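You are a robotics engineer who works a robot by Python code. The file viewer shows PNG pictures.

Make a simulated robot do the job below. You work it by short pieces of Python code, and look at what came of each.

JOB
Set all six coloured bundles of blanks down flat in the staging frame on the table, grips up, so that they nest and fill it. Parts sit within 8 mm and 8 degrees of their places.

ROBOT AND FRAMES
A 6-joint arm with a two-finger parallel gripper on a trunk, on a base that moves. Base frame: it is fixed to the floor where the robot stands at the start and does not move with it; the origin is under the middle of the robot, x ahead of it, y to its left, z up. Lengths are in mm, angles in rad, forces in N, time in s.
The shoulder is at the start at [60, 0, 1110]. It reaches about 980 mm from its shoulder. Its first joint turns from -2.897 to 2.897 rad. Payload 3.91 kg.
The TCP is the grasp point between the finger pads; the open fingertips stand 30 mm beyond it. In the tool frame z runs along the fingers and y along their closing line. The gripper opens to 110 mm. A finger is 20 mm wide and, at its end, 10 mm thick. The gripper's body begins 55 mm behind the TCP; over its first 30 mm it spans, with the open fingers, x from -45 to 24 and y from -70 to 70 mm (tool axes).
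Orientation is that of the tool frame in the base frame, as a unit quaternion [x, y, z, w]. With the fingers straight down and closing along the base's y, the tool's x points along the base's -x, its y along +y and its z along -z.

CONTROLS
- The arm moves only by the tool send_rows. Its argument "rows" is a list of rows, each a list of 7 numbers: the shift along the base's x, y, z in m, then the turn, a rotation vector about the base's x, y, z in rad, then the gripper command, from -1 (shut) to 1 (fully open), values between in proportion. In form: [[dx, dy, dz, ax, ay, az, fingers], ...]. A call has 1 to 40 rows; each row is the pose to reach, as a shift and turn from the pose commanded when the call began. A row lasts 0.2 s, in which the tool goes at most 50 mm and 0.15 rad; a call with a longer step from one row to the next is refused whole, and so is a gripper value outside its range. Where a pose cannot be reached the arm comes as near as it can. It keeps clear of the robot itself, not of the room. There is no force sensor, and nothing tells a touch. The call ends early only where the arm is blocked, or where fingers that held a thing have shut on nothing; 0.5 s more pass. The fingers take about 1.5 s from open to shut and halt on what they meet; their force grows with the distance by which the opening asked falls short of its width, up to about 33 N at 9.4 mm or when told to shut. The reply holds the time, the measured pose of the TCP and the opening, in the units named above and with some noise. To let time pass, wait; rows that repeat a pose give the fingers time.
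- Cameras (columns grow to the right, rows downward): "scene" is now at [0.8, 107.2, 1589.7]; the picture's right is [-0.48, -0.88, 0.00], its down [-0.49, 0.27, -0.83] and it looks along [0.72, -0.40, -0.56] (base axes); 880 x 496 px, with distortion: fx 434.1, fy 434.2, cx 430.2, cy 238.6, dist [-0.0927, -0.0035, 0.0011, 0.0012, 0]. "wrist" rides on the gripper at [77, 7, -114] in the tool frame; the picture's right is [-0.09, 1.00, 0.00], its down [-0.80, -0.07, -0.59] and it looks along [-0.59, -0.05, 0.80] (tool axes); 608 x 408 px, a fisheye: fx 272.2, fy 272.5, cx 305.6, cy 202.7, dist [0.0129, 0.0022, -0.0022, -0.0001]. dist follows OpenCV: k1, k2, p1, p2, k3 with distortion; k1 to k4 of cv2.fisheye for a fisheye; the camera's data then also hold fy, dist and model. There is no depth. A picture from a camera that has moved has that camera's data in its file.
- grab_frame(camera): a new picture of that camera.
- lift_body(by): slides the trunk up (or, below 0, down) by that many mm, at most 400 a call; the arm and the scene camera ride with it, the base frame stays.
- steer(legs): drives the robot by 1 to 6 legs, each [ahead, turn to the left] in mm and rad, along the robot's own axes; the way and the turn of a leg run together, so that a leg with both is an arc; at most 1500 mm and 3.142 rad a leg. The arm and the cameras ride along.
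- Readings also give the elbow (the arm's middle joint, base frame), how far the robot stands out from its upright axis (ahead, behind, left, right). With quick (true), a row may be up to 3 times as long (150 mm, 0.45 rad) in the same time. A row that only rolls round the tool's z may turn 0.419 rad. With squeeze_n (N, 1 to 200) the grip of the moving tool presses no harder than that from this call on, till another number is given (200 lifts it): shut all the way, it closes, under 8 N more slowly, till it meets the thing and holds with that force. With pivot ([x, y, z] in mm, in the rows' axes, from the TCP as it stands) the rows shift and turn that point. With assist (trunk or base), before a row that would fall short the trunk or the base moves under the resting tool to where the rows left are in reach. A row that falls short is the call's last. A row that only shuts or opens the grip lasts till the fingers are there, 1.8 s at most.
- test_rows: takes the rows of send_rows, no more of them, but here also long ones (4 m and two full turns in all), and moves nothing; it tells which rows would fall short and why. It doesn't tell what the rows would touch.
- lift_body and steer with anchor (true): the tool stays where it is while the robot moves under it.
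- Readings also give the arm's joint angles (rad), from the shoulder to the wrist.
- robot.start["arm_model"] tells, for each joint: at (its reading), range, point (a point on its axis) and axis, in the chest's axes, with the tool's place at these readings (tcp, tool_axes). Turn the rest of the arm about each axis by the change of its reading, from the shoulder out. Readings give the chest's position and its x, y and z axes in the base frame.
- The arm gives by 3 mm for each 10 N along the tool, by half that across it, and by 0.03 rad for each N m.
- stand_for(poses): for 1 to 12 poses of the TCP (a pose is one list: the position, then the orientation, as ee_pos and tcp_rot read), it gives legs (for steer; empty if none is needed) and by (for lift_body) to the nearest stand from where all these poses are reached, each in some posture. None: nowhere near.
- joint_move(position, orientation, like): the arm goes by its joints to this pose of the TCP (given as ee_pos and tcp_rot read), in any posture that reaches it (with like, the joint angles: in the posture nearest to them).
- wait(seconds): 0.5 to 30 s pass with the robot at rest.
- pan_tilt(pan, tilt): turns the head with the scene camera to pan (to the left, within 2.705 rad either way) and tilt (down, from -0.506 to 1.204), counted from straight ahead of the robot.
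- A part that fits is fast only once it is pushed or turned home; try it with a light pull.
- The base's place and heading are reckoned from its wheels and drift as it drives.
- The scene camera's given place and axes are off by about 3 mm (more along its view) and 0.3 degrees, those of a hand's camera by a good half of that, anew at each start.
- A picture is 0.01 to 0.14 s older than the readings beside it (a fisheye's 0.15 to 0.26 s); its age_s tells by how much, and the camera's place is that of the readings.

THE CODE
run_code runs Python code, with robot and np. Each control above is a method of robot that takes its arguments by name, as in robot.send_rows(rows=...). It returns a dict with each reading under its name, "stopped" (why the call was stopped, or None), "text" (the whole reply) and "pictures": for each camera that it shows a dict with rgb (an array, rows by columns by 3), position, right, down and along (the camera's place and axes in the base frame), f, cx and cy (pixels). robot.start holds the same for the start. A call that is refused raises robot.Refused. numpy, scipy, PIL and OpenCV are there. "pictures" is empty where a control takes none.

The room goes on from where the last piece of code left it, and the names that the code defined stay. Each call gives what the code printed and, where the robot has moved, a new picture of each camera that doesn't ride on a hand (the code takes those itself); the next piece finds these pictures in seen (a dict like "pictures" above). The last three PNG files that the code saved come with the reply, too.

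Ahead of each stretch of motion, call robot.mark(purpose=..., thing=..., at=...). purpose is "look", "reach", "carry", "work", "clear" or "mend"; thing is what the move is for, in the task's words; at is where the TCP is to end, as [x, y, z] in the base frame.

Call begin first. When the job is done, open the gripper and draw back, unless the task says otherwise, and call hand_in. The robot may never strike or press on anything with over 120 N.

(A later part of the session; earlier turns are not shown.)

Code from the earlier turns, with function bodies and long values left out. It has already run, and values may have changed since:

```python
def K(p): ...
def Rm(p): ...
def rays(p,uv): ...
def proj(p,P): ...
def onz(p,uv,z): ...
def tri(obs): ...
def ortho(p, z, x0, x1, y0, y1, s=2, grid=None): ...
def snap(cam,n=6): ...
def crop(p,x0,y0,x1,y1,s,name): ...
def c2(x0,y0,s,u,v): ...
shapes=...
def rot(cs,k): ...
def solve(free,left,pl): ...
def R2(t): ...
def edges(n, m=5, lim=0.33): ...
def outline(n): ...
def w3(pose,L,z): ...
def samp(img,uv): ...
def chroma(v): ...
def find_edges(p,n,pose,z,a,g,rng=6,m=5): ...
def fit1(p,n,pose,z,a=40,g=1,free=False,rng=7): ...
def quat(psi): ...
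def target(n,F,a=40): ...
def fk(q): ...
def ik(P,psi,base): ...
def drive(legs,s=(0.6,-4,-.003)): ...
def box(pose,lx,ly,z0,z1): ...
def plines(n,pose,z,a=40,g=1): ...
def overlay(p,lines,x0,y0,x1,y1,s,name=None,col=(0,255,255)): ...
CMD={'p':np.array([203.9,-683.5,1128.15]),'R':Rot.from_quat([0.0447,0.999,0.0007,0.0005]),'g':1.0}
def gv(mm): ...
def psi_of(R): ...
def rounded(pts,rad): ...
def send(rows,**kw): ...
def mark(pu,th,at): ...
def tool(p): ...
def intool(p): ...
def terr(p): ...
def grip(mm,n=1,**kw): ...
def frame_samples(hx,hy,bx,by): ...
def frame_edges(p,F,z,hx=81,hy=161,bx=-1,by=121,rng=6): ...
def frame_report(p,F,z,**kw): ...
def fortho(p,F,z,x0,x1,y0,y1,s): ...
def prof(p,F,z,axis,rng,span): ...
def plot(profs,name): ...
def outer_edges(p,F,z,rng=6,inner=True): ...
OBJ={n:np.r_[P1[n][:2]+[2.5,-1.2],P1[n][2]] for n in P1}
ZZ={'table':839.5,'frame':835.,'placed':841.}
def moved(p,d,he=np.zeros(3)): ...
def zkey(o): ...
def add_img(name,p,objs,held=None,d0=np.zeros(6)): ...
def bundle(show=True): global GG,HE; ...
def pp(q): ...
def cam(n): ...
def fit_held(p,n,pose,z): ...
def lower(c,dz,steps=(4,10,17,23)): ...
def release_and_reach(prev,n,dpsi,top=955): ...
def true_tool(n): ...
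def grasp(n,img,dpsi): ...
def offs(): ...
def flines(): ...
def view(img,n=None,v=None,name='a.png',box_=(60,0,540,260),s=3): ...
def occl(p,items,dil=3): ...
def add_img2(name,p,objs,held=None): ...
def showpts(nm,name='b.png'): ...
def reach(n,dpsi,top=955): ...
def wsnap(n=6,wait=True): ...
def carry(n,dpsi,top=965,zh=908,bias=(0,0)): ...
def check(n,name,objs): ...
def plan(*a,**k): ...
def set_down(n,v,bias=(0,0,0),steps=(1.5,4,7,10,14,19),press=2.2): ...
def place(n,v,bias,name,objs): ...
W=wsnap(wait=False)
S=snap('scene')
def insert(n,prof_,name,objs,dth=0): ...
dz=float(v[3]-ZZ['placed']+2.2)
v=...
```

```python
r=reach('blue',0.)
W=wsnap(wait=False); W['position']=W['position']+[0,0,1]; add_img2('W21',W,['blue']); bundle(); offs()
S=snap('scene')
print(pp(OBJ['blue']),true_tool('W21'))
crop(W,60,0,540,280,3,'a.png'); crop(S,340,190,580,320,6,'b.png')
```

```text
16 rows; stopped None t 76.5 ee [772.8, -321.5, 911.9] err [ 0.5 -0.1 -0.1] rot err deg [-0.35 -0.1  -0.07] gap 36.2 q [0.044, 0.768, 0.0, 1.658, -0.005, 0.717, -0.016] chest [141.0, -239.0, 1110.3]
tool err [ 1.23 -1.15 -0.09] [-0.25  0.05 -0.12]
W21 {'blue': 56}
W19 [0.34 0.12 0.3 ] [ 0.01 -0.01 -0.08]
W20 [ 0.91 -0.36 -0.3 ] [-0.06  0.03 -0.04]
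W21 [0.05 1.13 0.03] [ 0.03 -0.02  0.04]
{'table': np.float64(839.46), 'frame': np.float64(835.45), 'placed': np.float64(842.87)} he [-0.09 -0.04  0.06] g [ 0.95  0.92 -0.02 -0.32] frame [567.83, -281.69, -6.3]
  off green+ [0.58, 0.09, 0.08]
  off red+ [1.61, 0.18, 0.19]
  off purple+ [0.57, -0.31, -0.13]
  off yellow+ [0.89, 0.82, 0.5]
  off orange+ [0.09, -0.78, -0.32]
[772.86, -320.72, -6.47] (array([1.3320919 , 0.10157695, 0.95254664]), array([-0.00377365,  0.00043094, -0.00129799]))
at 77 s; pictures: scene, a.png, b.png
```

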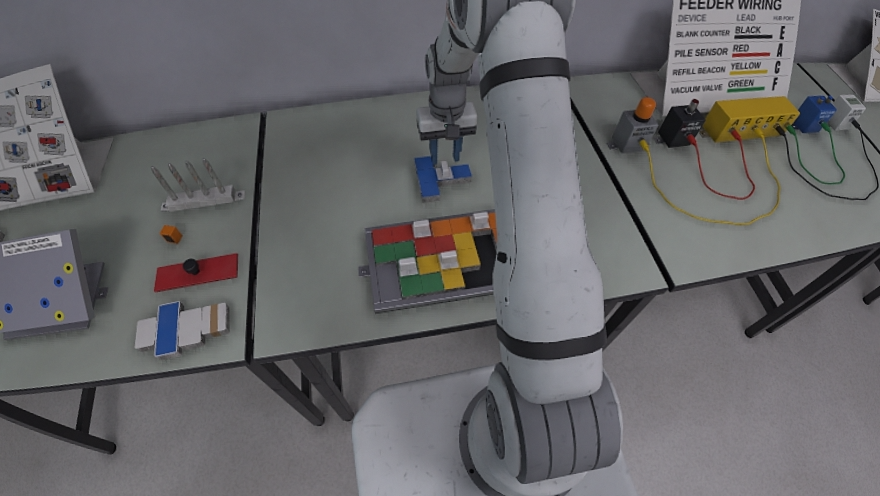

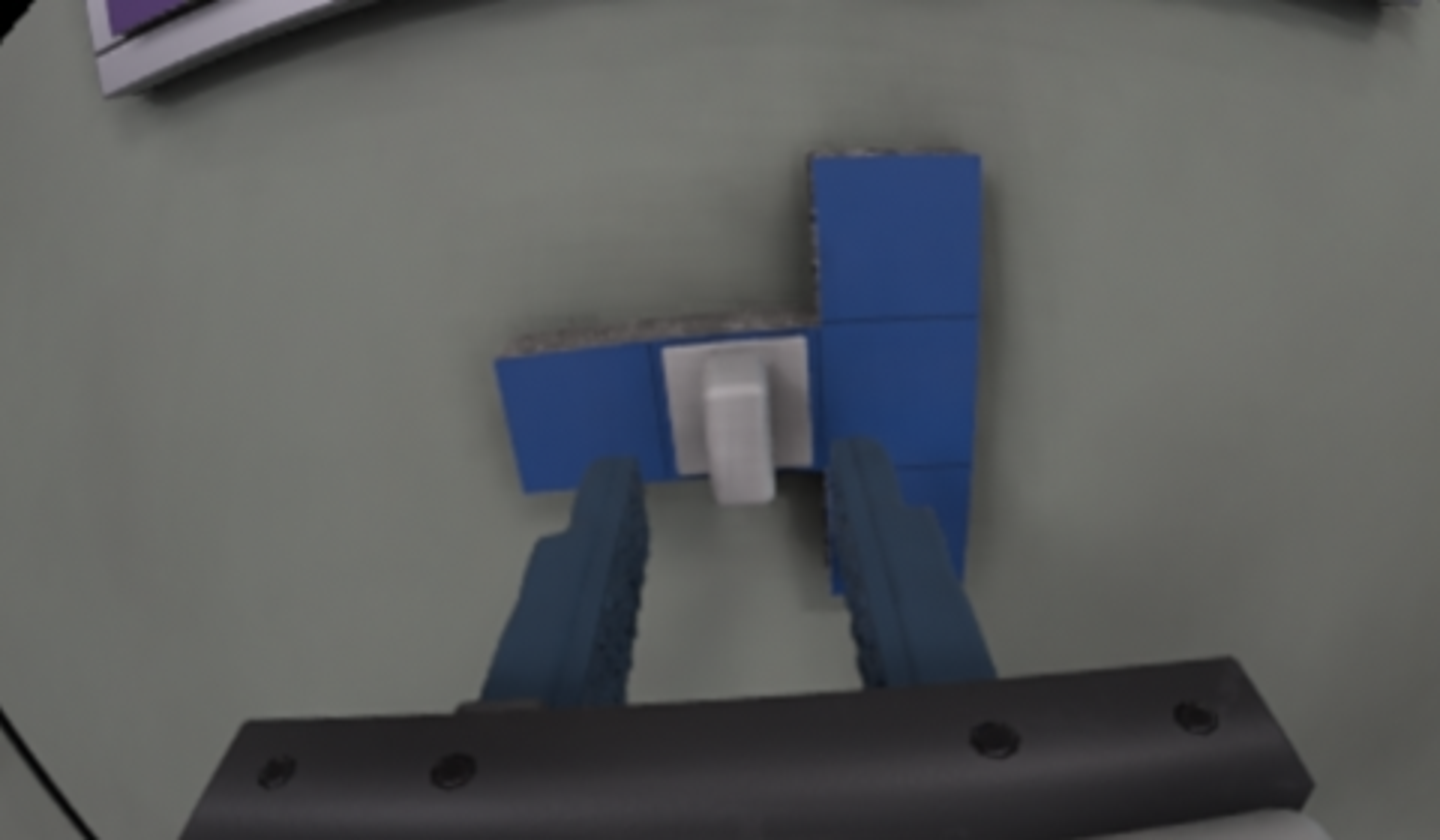

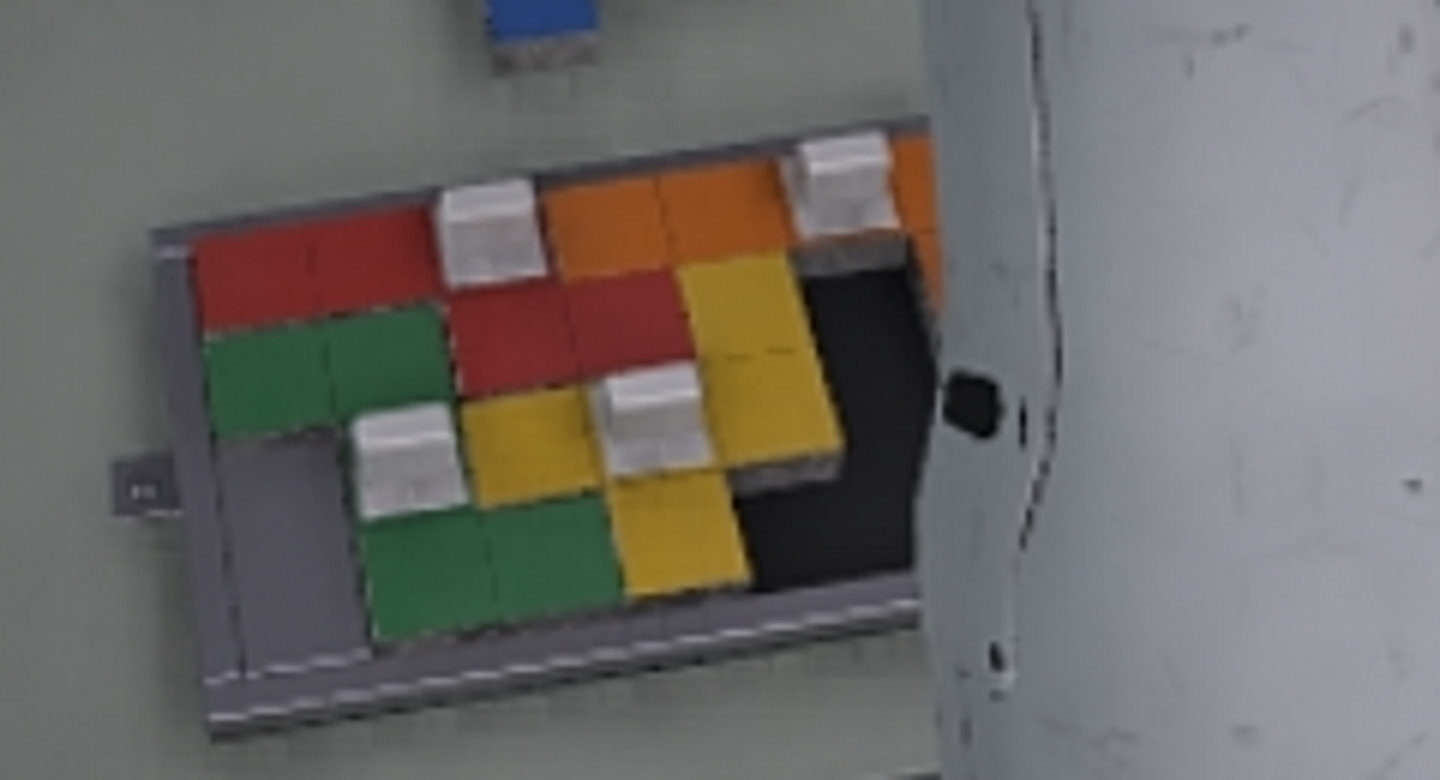

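```python
grasp('blue','W21',0.)
r=carry('blue',np.pi/2,zh=906,bias=(-.2,.3))
v=check('blue','W22',['frame','yellow+','purple+','orange+'])
```

```text
5 rows; stopped None t 78.6 ee [772.3, -321.0, 875.0] err [ 0.8 -0.2  0. ] rot err deg [-0.24 -0.1  -0.02] gap 13.1 q [0.044, 0.831, 0.0, 1.658, -0.003, 0.653, -0.017] chest [141.0, -239.0, 1110.2]
17 rows; stopped None t 82.4 ee [541.7, -340.1, 906.6] err [ 1.1 -0.5  0.6] rot err deg [-0.16  0.01 -0.03] gap 13.1 q [0.183, 0.449, 0.0, 2.396, -0.003, 0.297, -1.73] chest [141.1, -239.0, 1110.2]
tool err [0.47 1.94 0.83] [-0.05  0.02 -0.16]
W22 {'frame': 62, 'purple+': 54, 'orange+': 50}
held blue [540.91, -337.34, 83.55] z 871.33 tilt [-0.42 -0.06] 76 0.06
W20 [ 0.73 -0.29 -0.31] [-0.06 -0.01 -0.04]
W21 [0.11 1.17 0.05] [ 0.04 -0.03  0.04]
W22 [-0.14 -0.86 -0.19] [-0.14  0.05  0.02]
{'table': np.float64(839.44), 'frame': np.float64(835.42), 'placed': np.float64(842.81)} he [-0.1  -0.04  0.07] g [ 0.94  0.91 -0.04 -0.31] frame [567.86, -281.59, -6.3]
held blue [540.49, -338.79, 83.64] z 870.77 tilt [-0.66 -0.01] 76 0.06
held off (frame axes) [-0.94, 0.14, -0.06]
  off green+ [0.56, 0.05, 0.06]
  off red+ [1.61, 0.15, 0.19]
  off purple+ [0.54, -0.4, -0.11]
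  off yellow+ [0.87, 0.76, 0.5]
  off orange+ [-0.16, -0.83, -0.21]
at 83 s; pictures: scene, a.png, b.png
```

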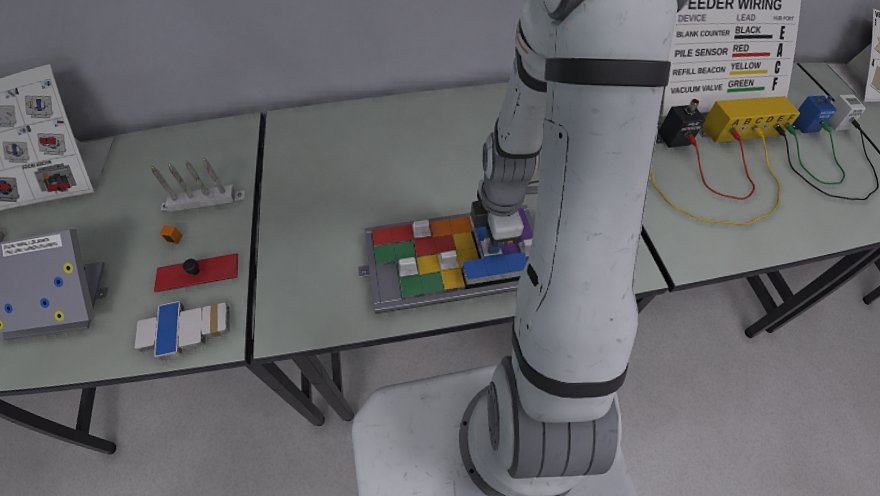

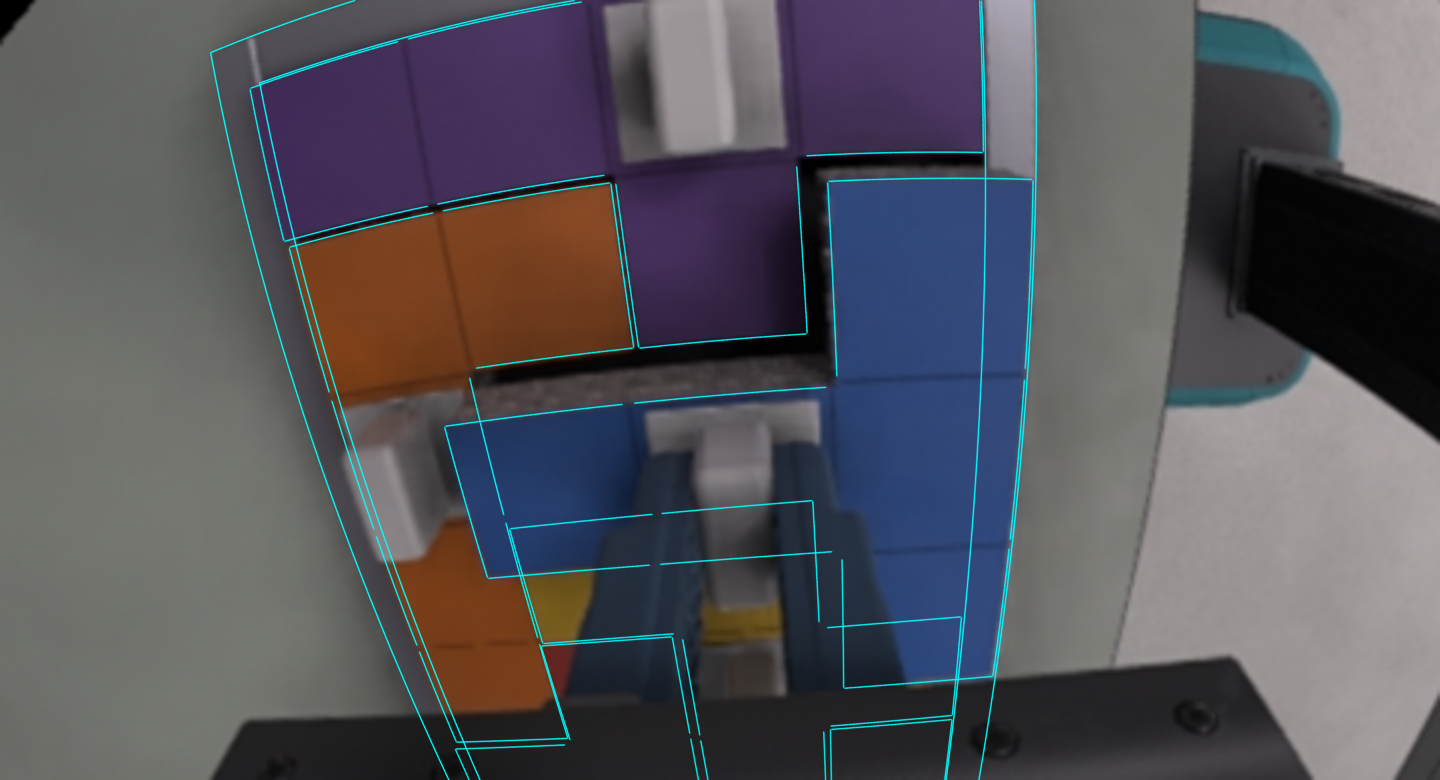

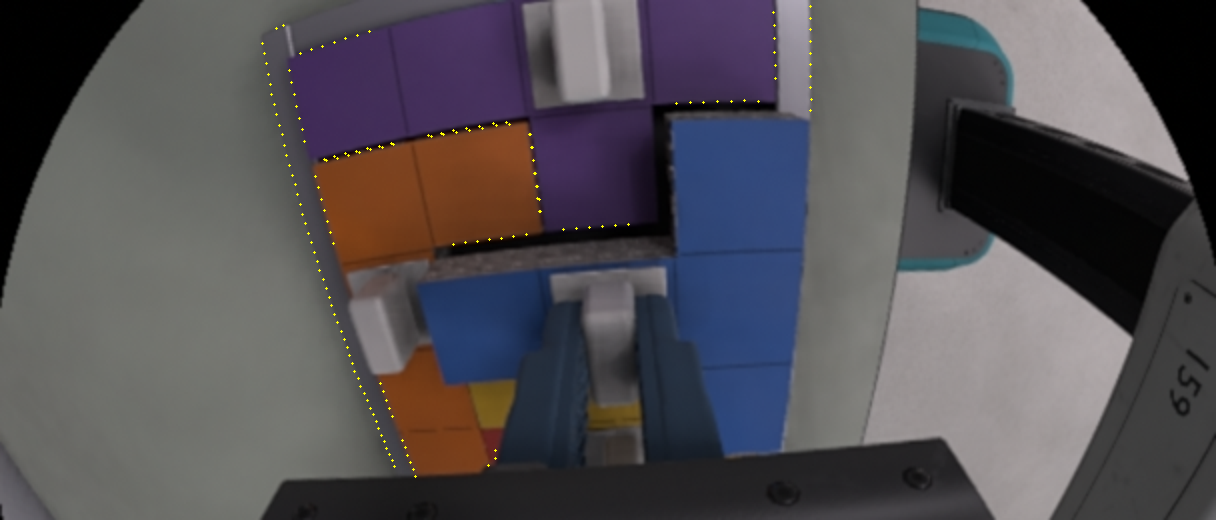

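```python
dz=float(v[3]-ZZ['placed']+2.2)
v=insert('blue',[(.1,.1,1.5),(.2,.1,4),(.3,.1,7),(.5,.1,10),(.6,.1,13),(.6,.1,16),(.6,.1,20),(.6,.1,25),(.6,.1,dz)],'W23',['frame','yellow+','purple+','orange+'])
```

```text
9 rows; stopped None t 85.0 ee [541.8, -339.6, 877.5] err [ 0.6 -0.   1.7] rot err deg [-0.16  0.01 -0.03] gap 13.1 q [0.183, 0.532, 0.0, 2.388, -0.003, 0.222, -1.728] chest [140.6, -238.9, 1110.4]
1 rows; stopped None t 85.8 ee [542.1, -339.4, 876.3] err [0.9 0.2 0.5] rot err deg [-0.16  0.01 -0.03] gap 36.3 q [0.183, 0.538, 0.0, 2.388, -0.005, 0.216, -1.728] chest [140.9, -238.9, 1110.2]
tool err [ 0.82 -0.18 -0.09] [-0.05 -0.06 -0.09]
W23 {'frame': 75, 'yellow+': 13, 'purple+': 48, 'orange+': 44, 'blue+': 34}
W21 [0.09 1.1  0.03] [ 0.04 -0.03  0.04]
W22 [-0.07 -0.96 -0.17] [-0.12  0.06  0.03]
W23 [0.75 0.89 0.19] [-0.08  0.19 -0.08]
{'table': np.float64(839.38), 'frame': np.float64(835.37), 'placed': np.float64(842.72)} he [-0.11 -0.05  0.05] g [ 0.93  0.9  -0.06 -0.3 ] frame [567.81, -281.57, -6.3]
held blue [541.58, -340.39, 83.34] z 842.81 tilt [ 0.27 -0.67] 48 0.04
  off green+ [0.53, 0.01, 0.03]
  off red+ [1.62, 0.12, 0.19]
  off purple+ [0.54, -0.49, -0.1]
  off yellow+ [0.81, 0.72, 0.48]
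  off orange+ [-0.09, -0.88, -0.22]
  off blue+ [0.53, -1.36, -0.15]
at 86 s; pictures: scene, a.png, b.png
```

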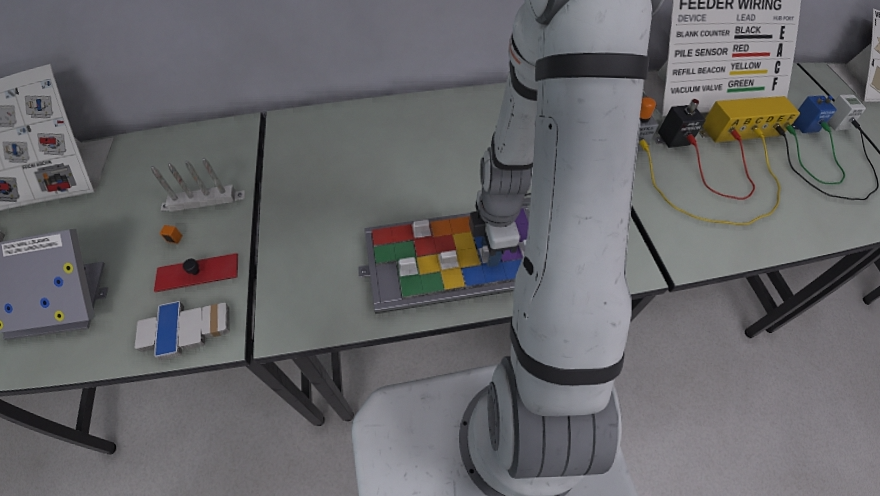

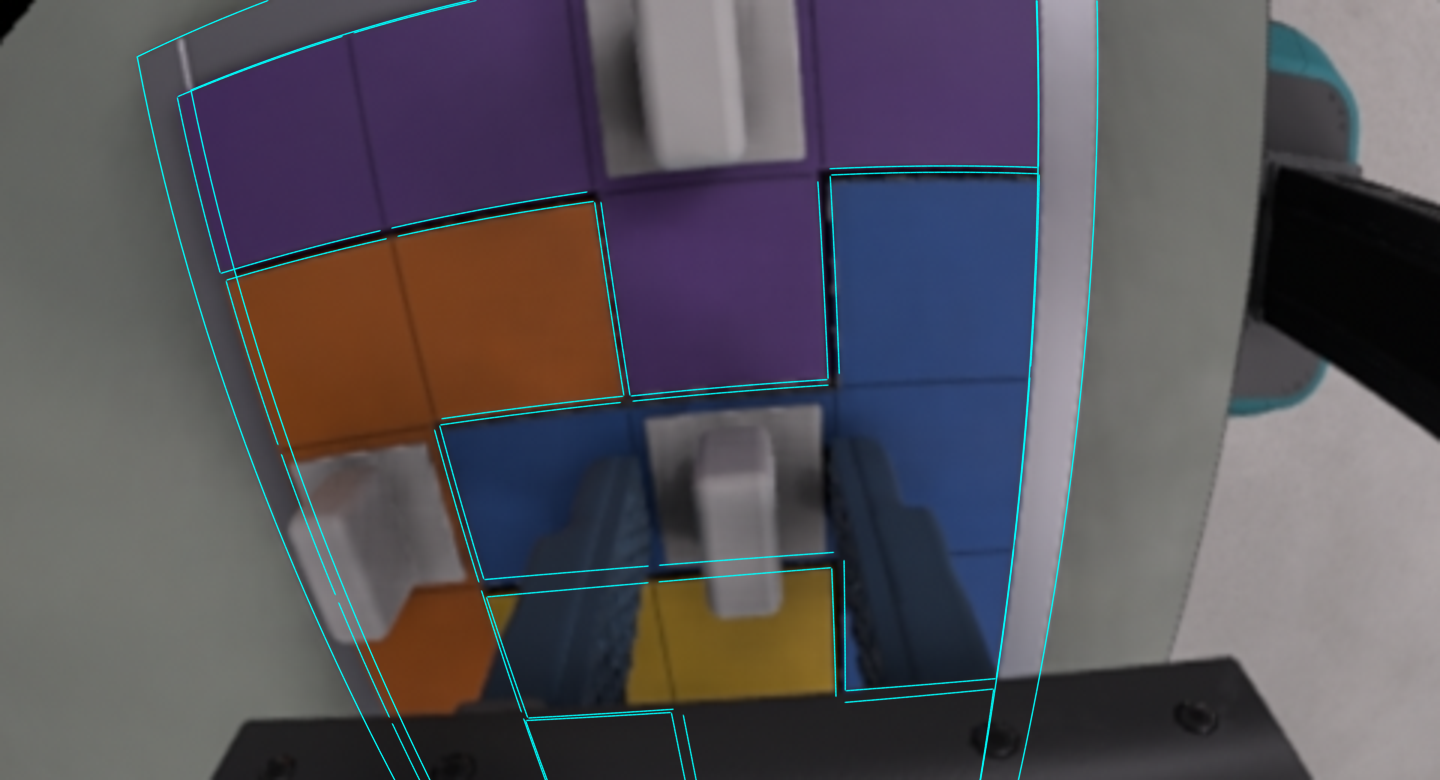

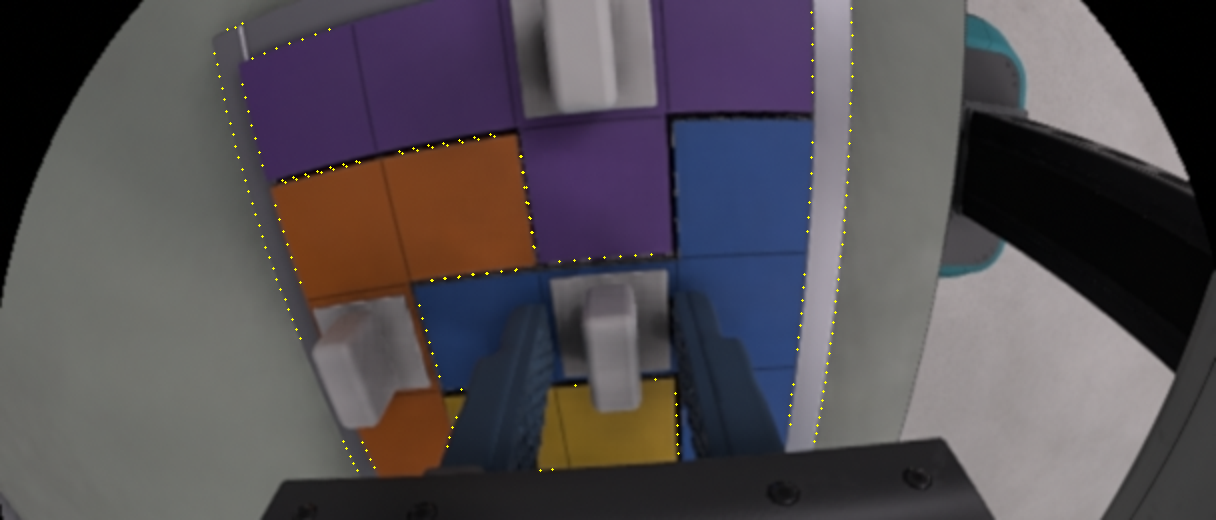

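```python
p=CMD['p']; E=np.array([510,-510,1100.])
mark('clear','blue bundle of blanks',E)
rows=plan([np.r_[p[:2],1010],E],None,[(75,110)],grip=110,gw=(.25,.8))
assert robot.test_rows(rows=rows)['text'].startswith('every')
r=send(rows)
W=wsnap(); S=snap('scene')
add_img2('S4',S,['frame']+[n+'+' for n in shapes]); bundle(); offs()
crop(S,340,190,580,320,6,'a.png'); crop(W,160,60,440,260,5,'b.png')
```

```text
10 rows; stopped None t 88.2 ee [509.6, -510.5, 1099.9] err [-0.4 -0.5 -0.1] rot err deg [-0.09 -0.08 -0.03] gap 109.7 q [0.621, 0.134, 0.0, 2.094, 0.0, 0.911, -2.171] chest [140.8, -239.0, 1110.2]
tool err [-0.6   0.38  0.75] [-0.14 -0.14 -0.02]
S4 {'frame': 11, 'red+': 49, 'purple+': 63, 'blue+': 56, 'orange+': 56, 'yellow+': 56, 'green+': 70}
W22 [-0.2  -0.95 -0.22] [-0.12  0.03  0.04]
W23 [0.64 0.99 0.17] [-0.1   0.17 -0.08]
S4 [0.92 1.77 1.08] [-0.07  0.04 -0.  ]
{'table': np.float64(839.35), 'frame': np.float64(835.37), 'placed': np.float64(842.7)} he [-0.11 -0.04  0.06] g [ 0.93  0.86 -0.06 -0.34] frame [567.82, -281.57, -6.3]
  off green+ [0.55, -0.05, 0.02]
  off red+ [1.61, 0.08, 0.18]
  off purple+ [0.55, -0.5, -0.09]
  off yellow+ [0.83, 0.7, 0.45]
  off orange+ [-0.15, -0.82, -0.2]
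  off blue+ [0.51, -1.16, -0.26]
at 89 s; pictures: scene, a.png, b.png
```

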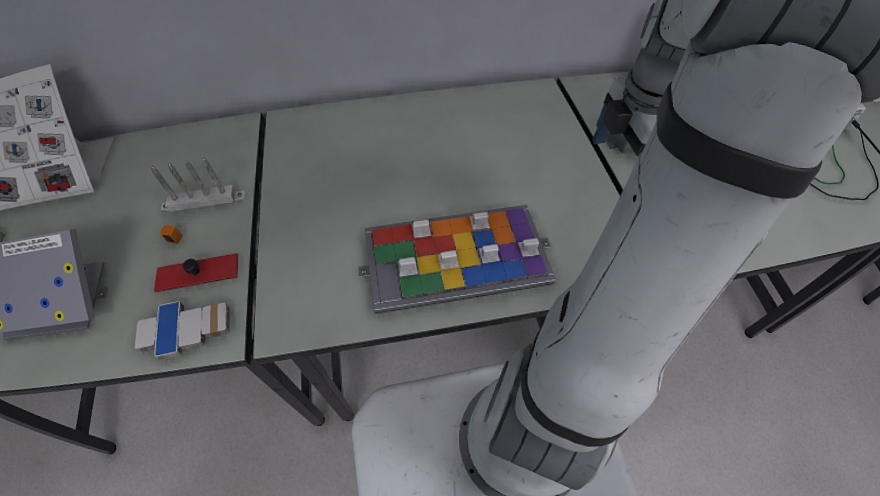

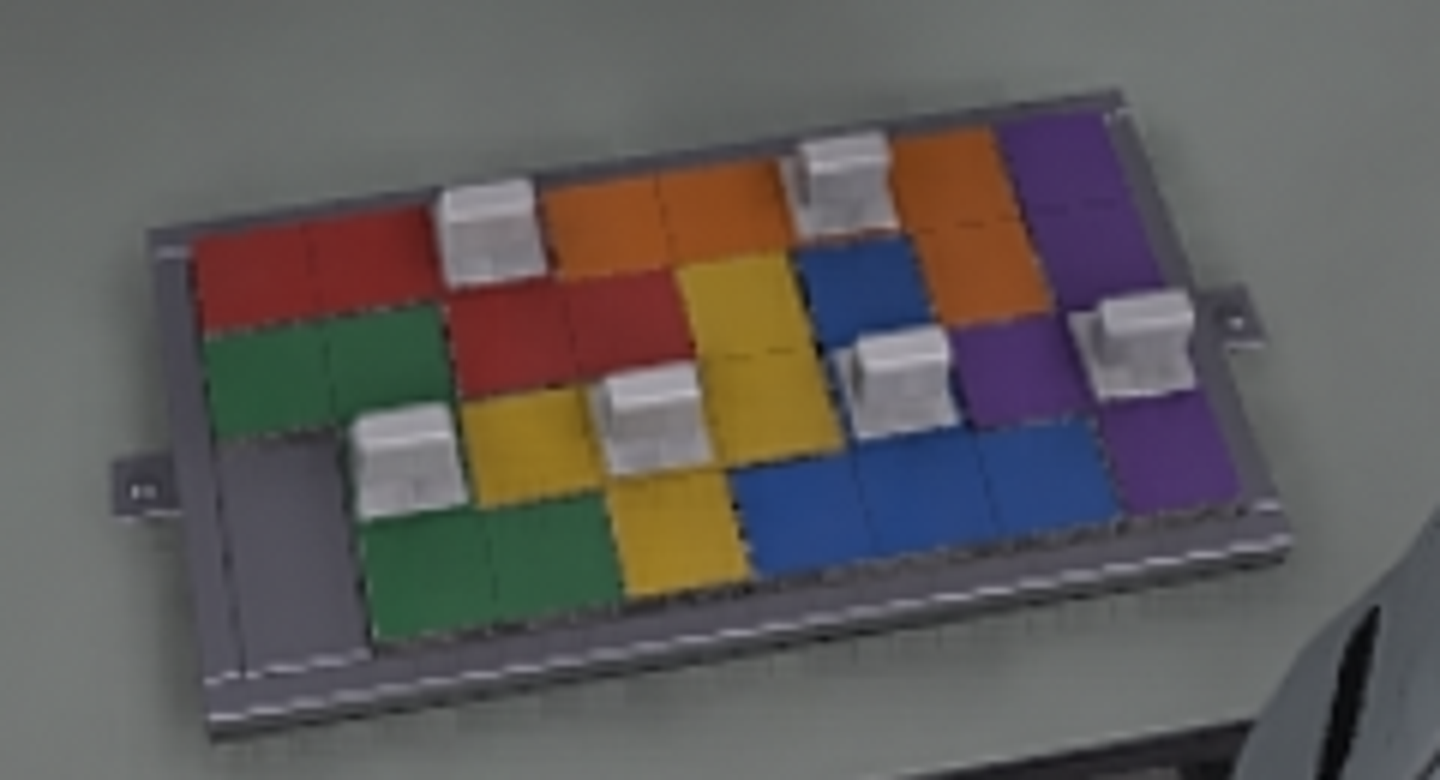

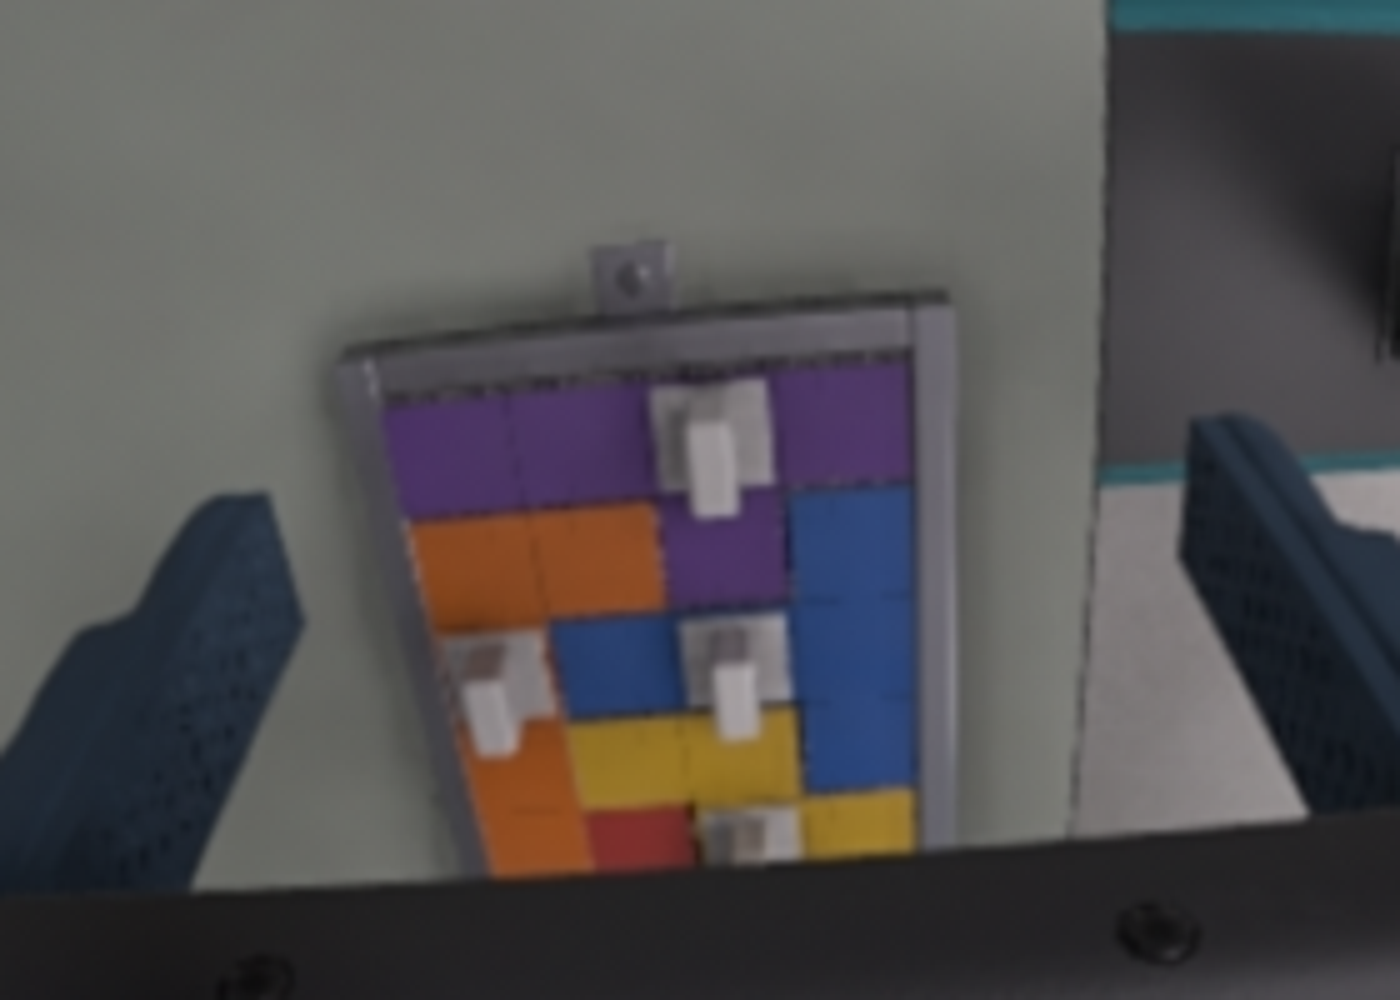

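Request:
hand_in()

```text
Handed in.
```

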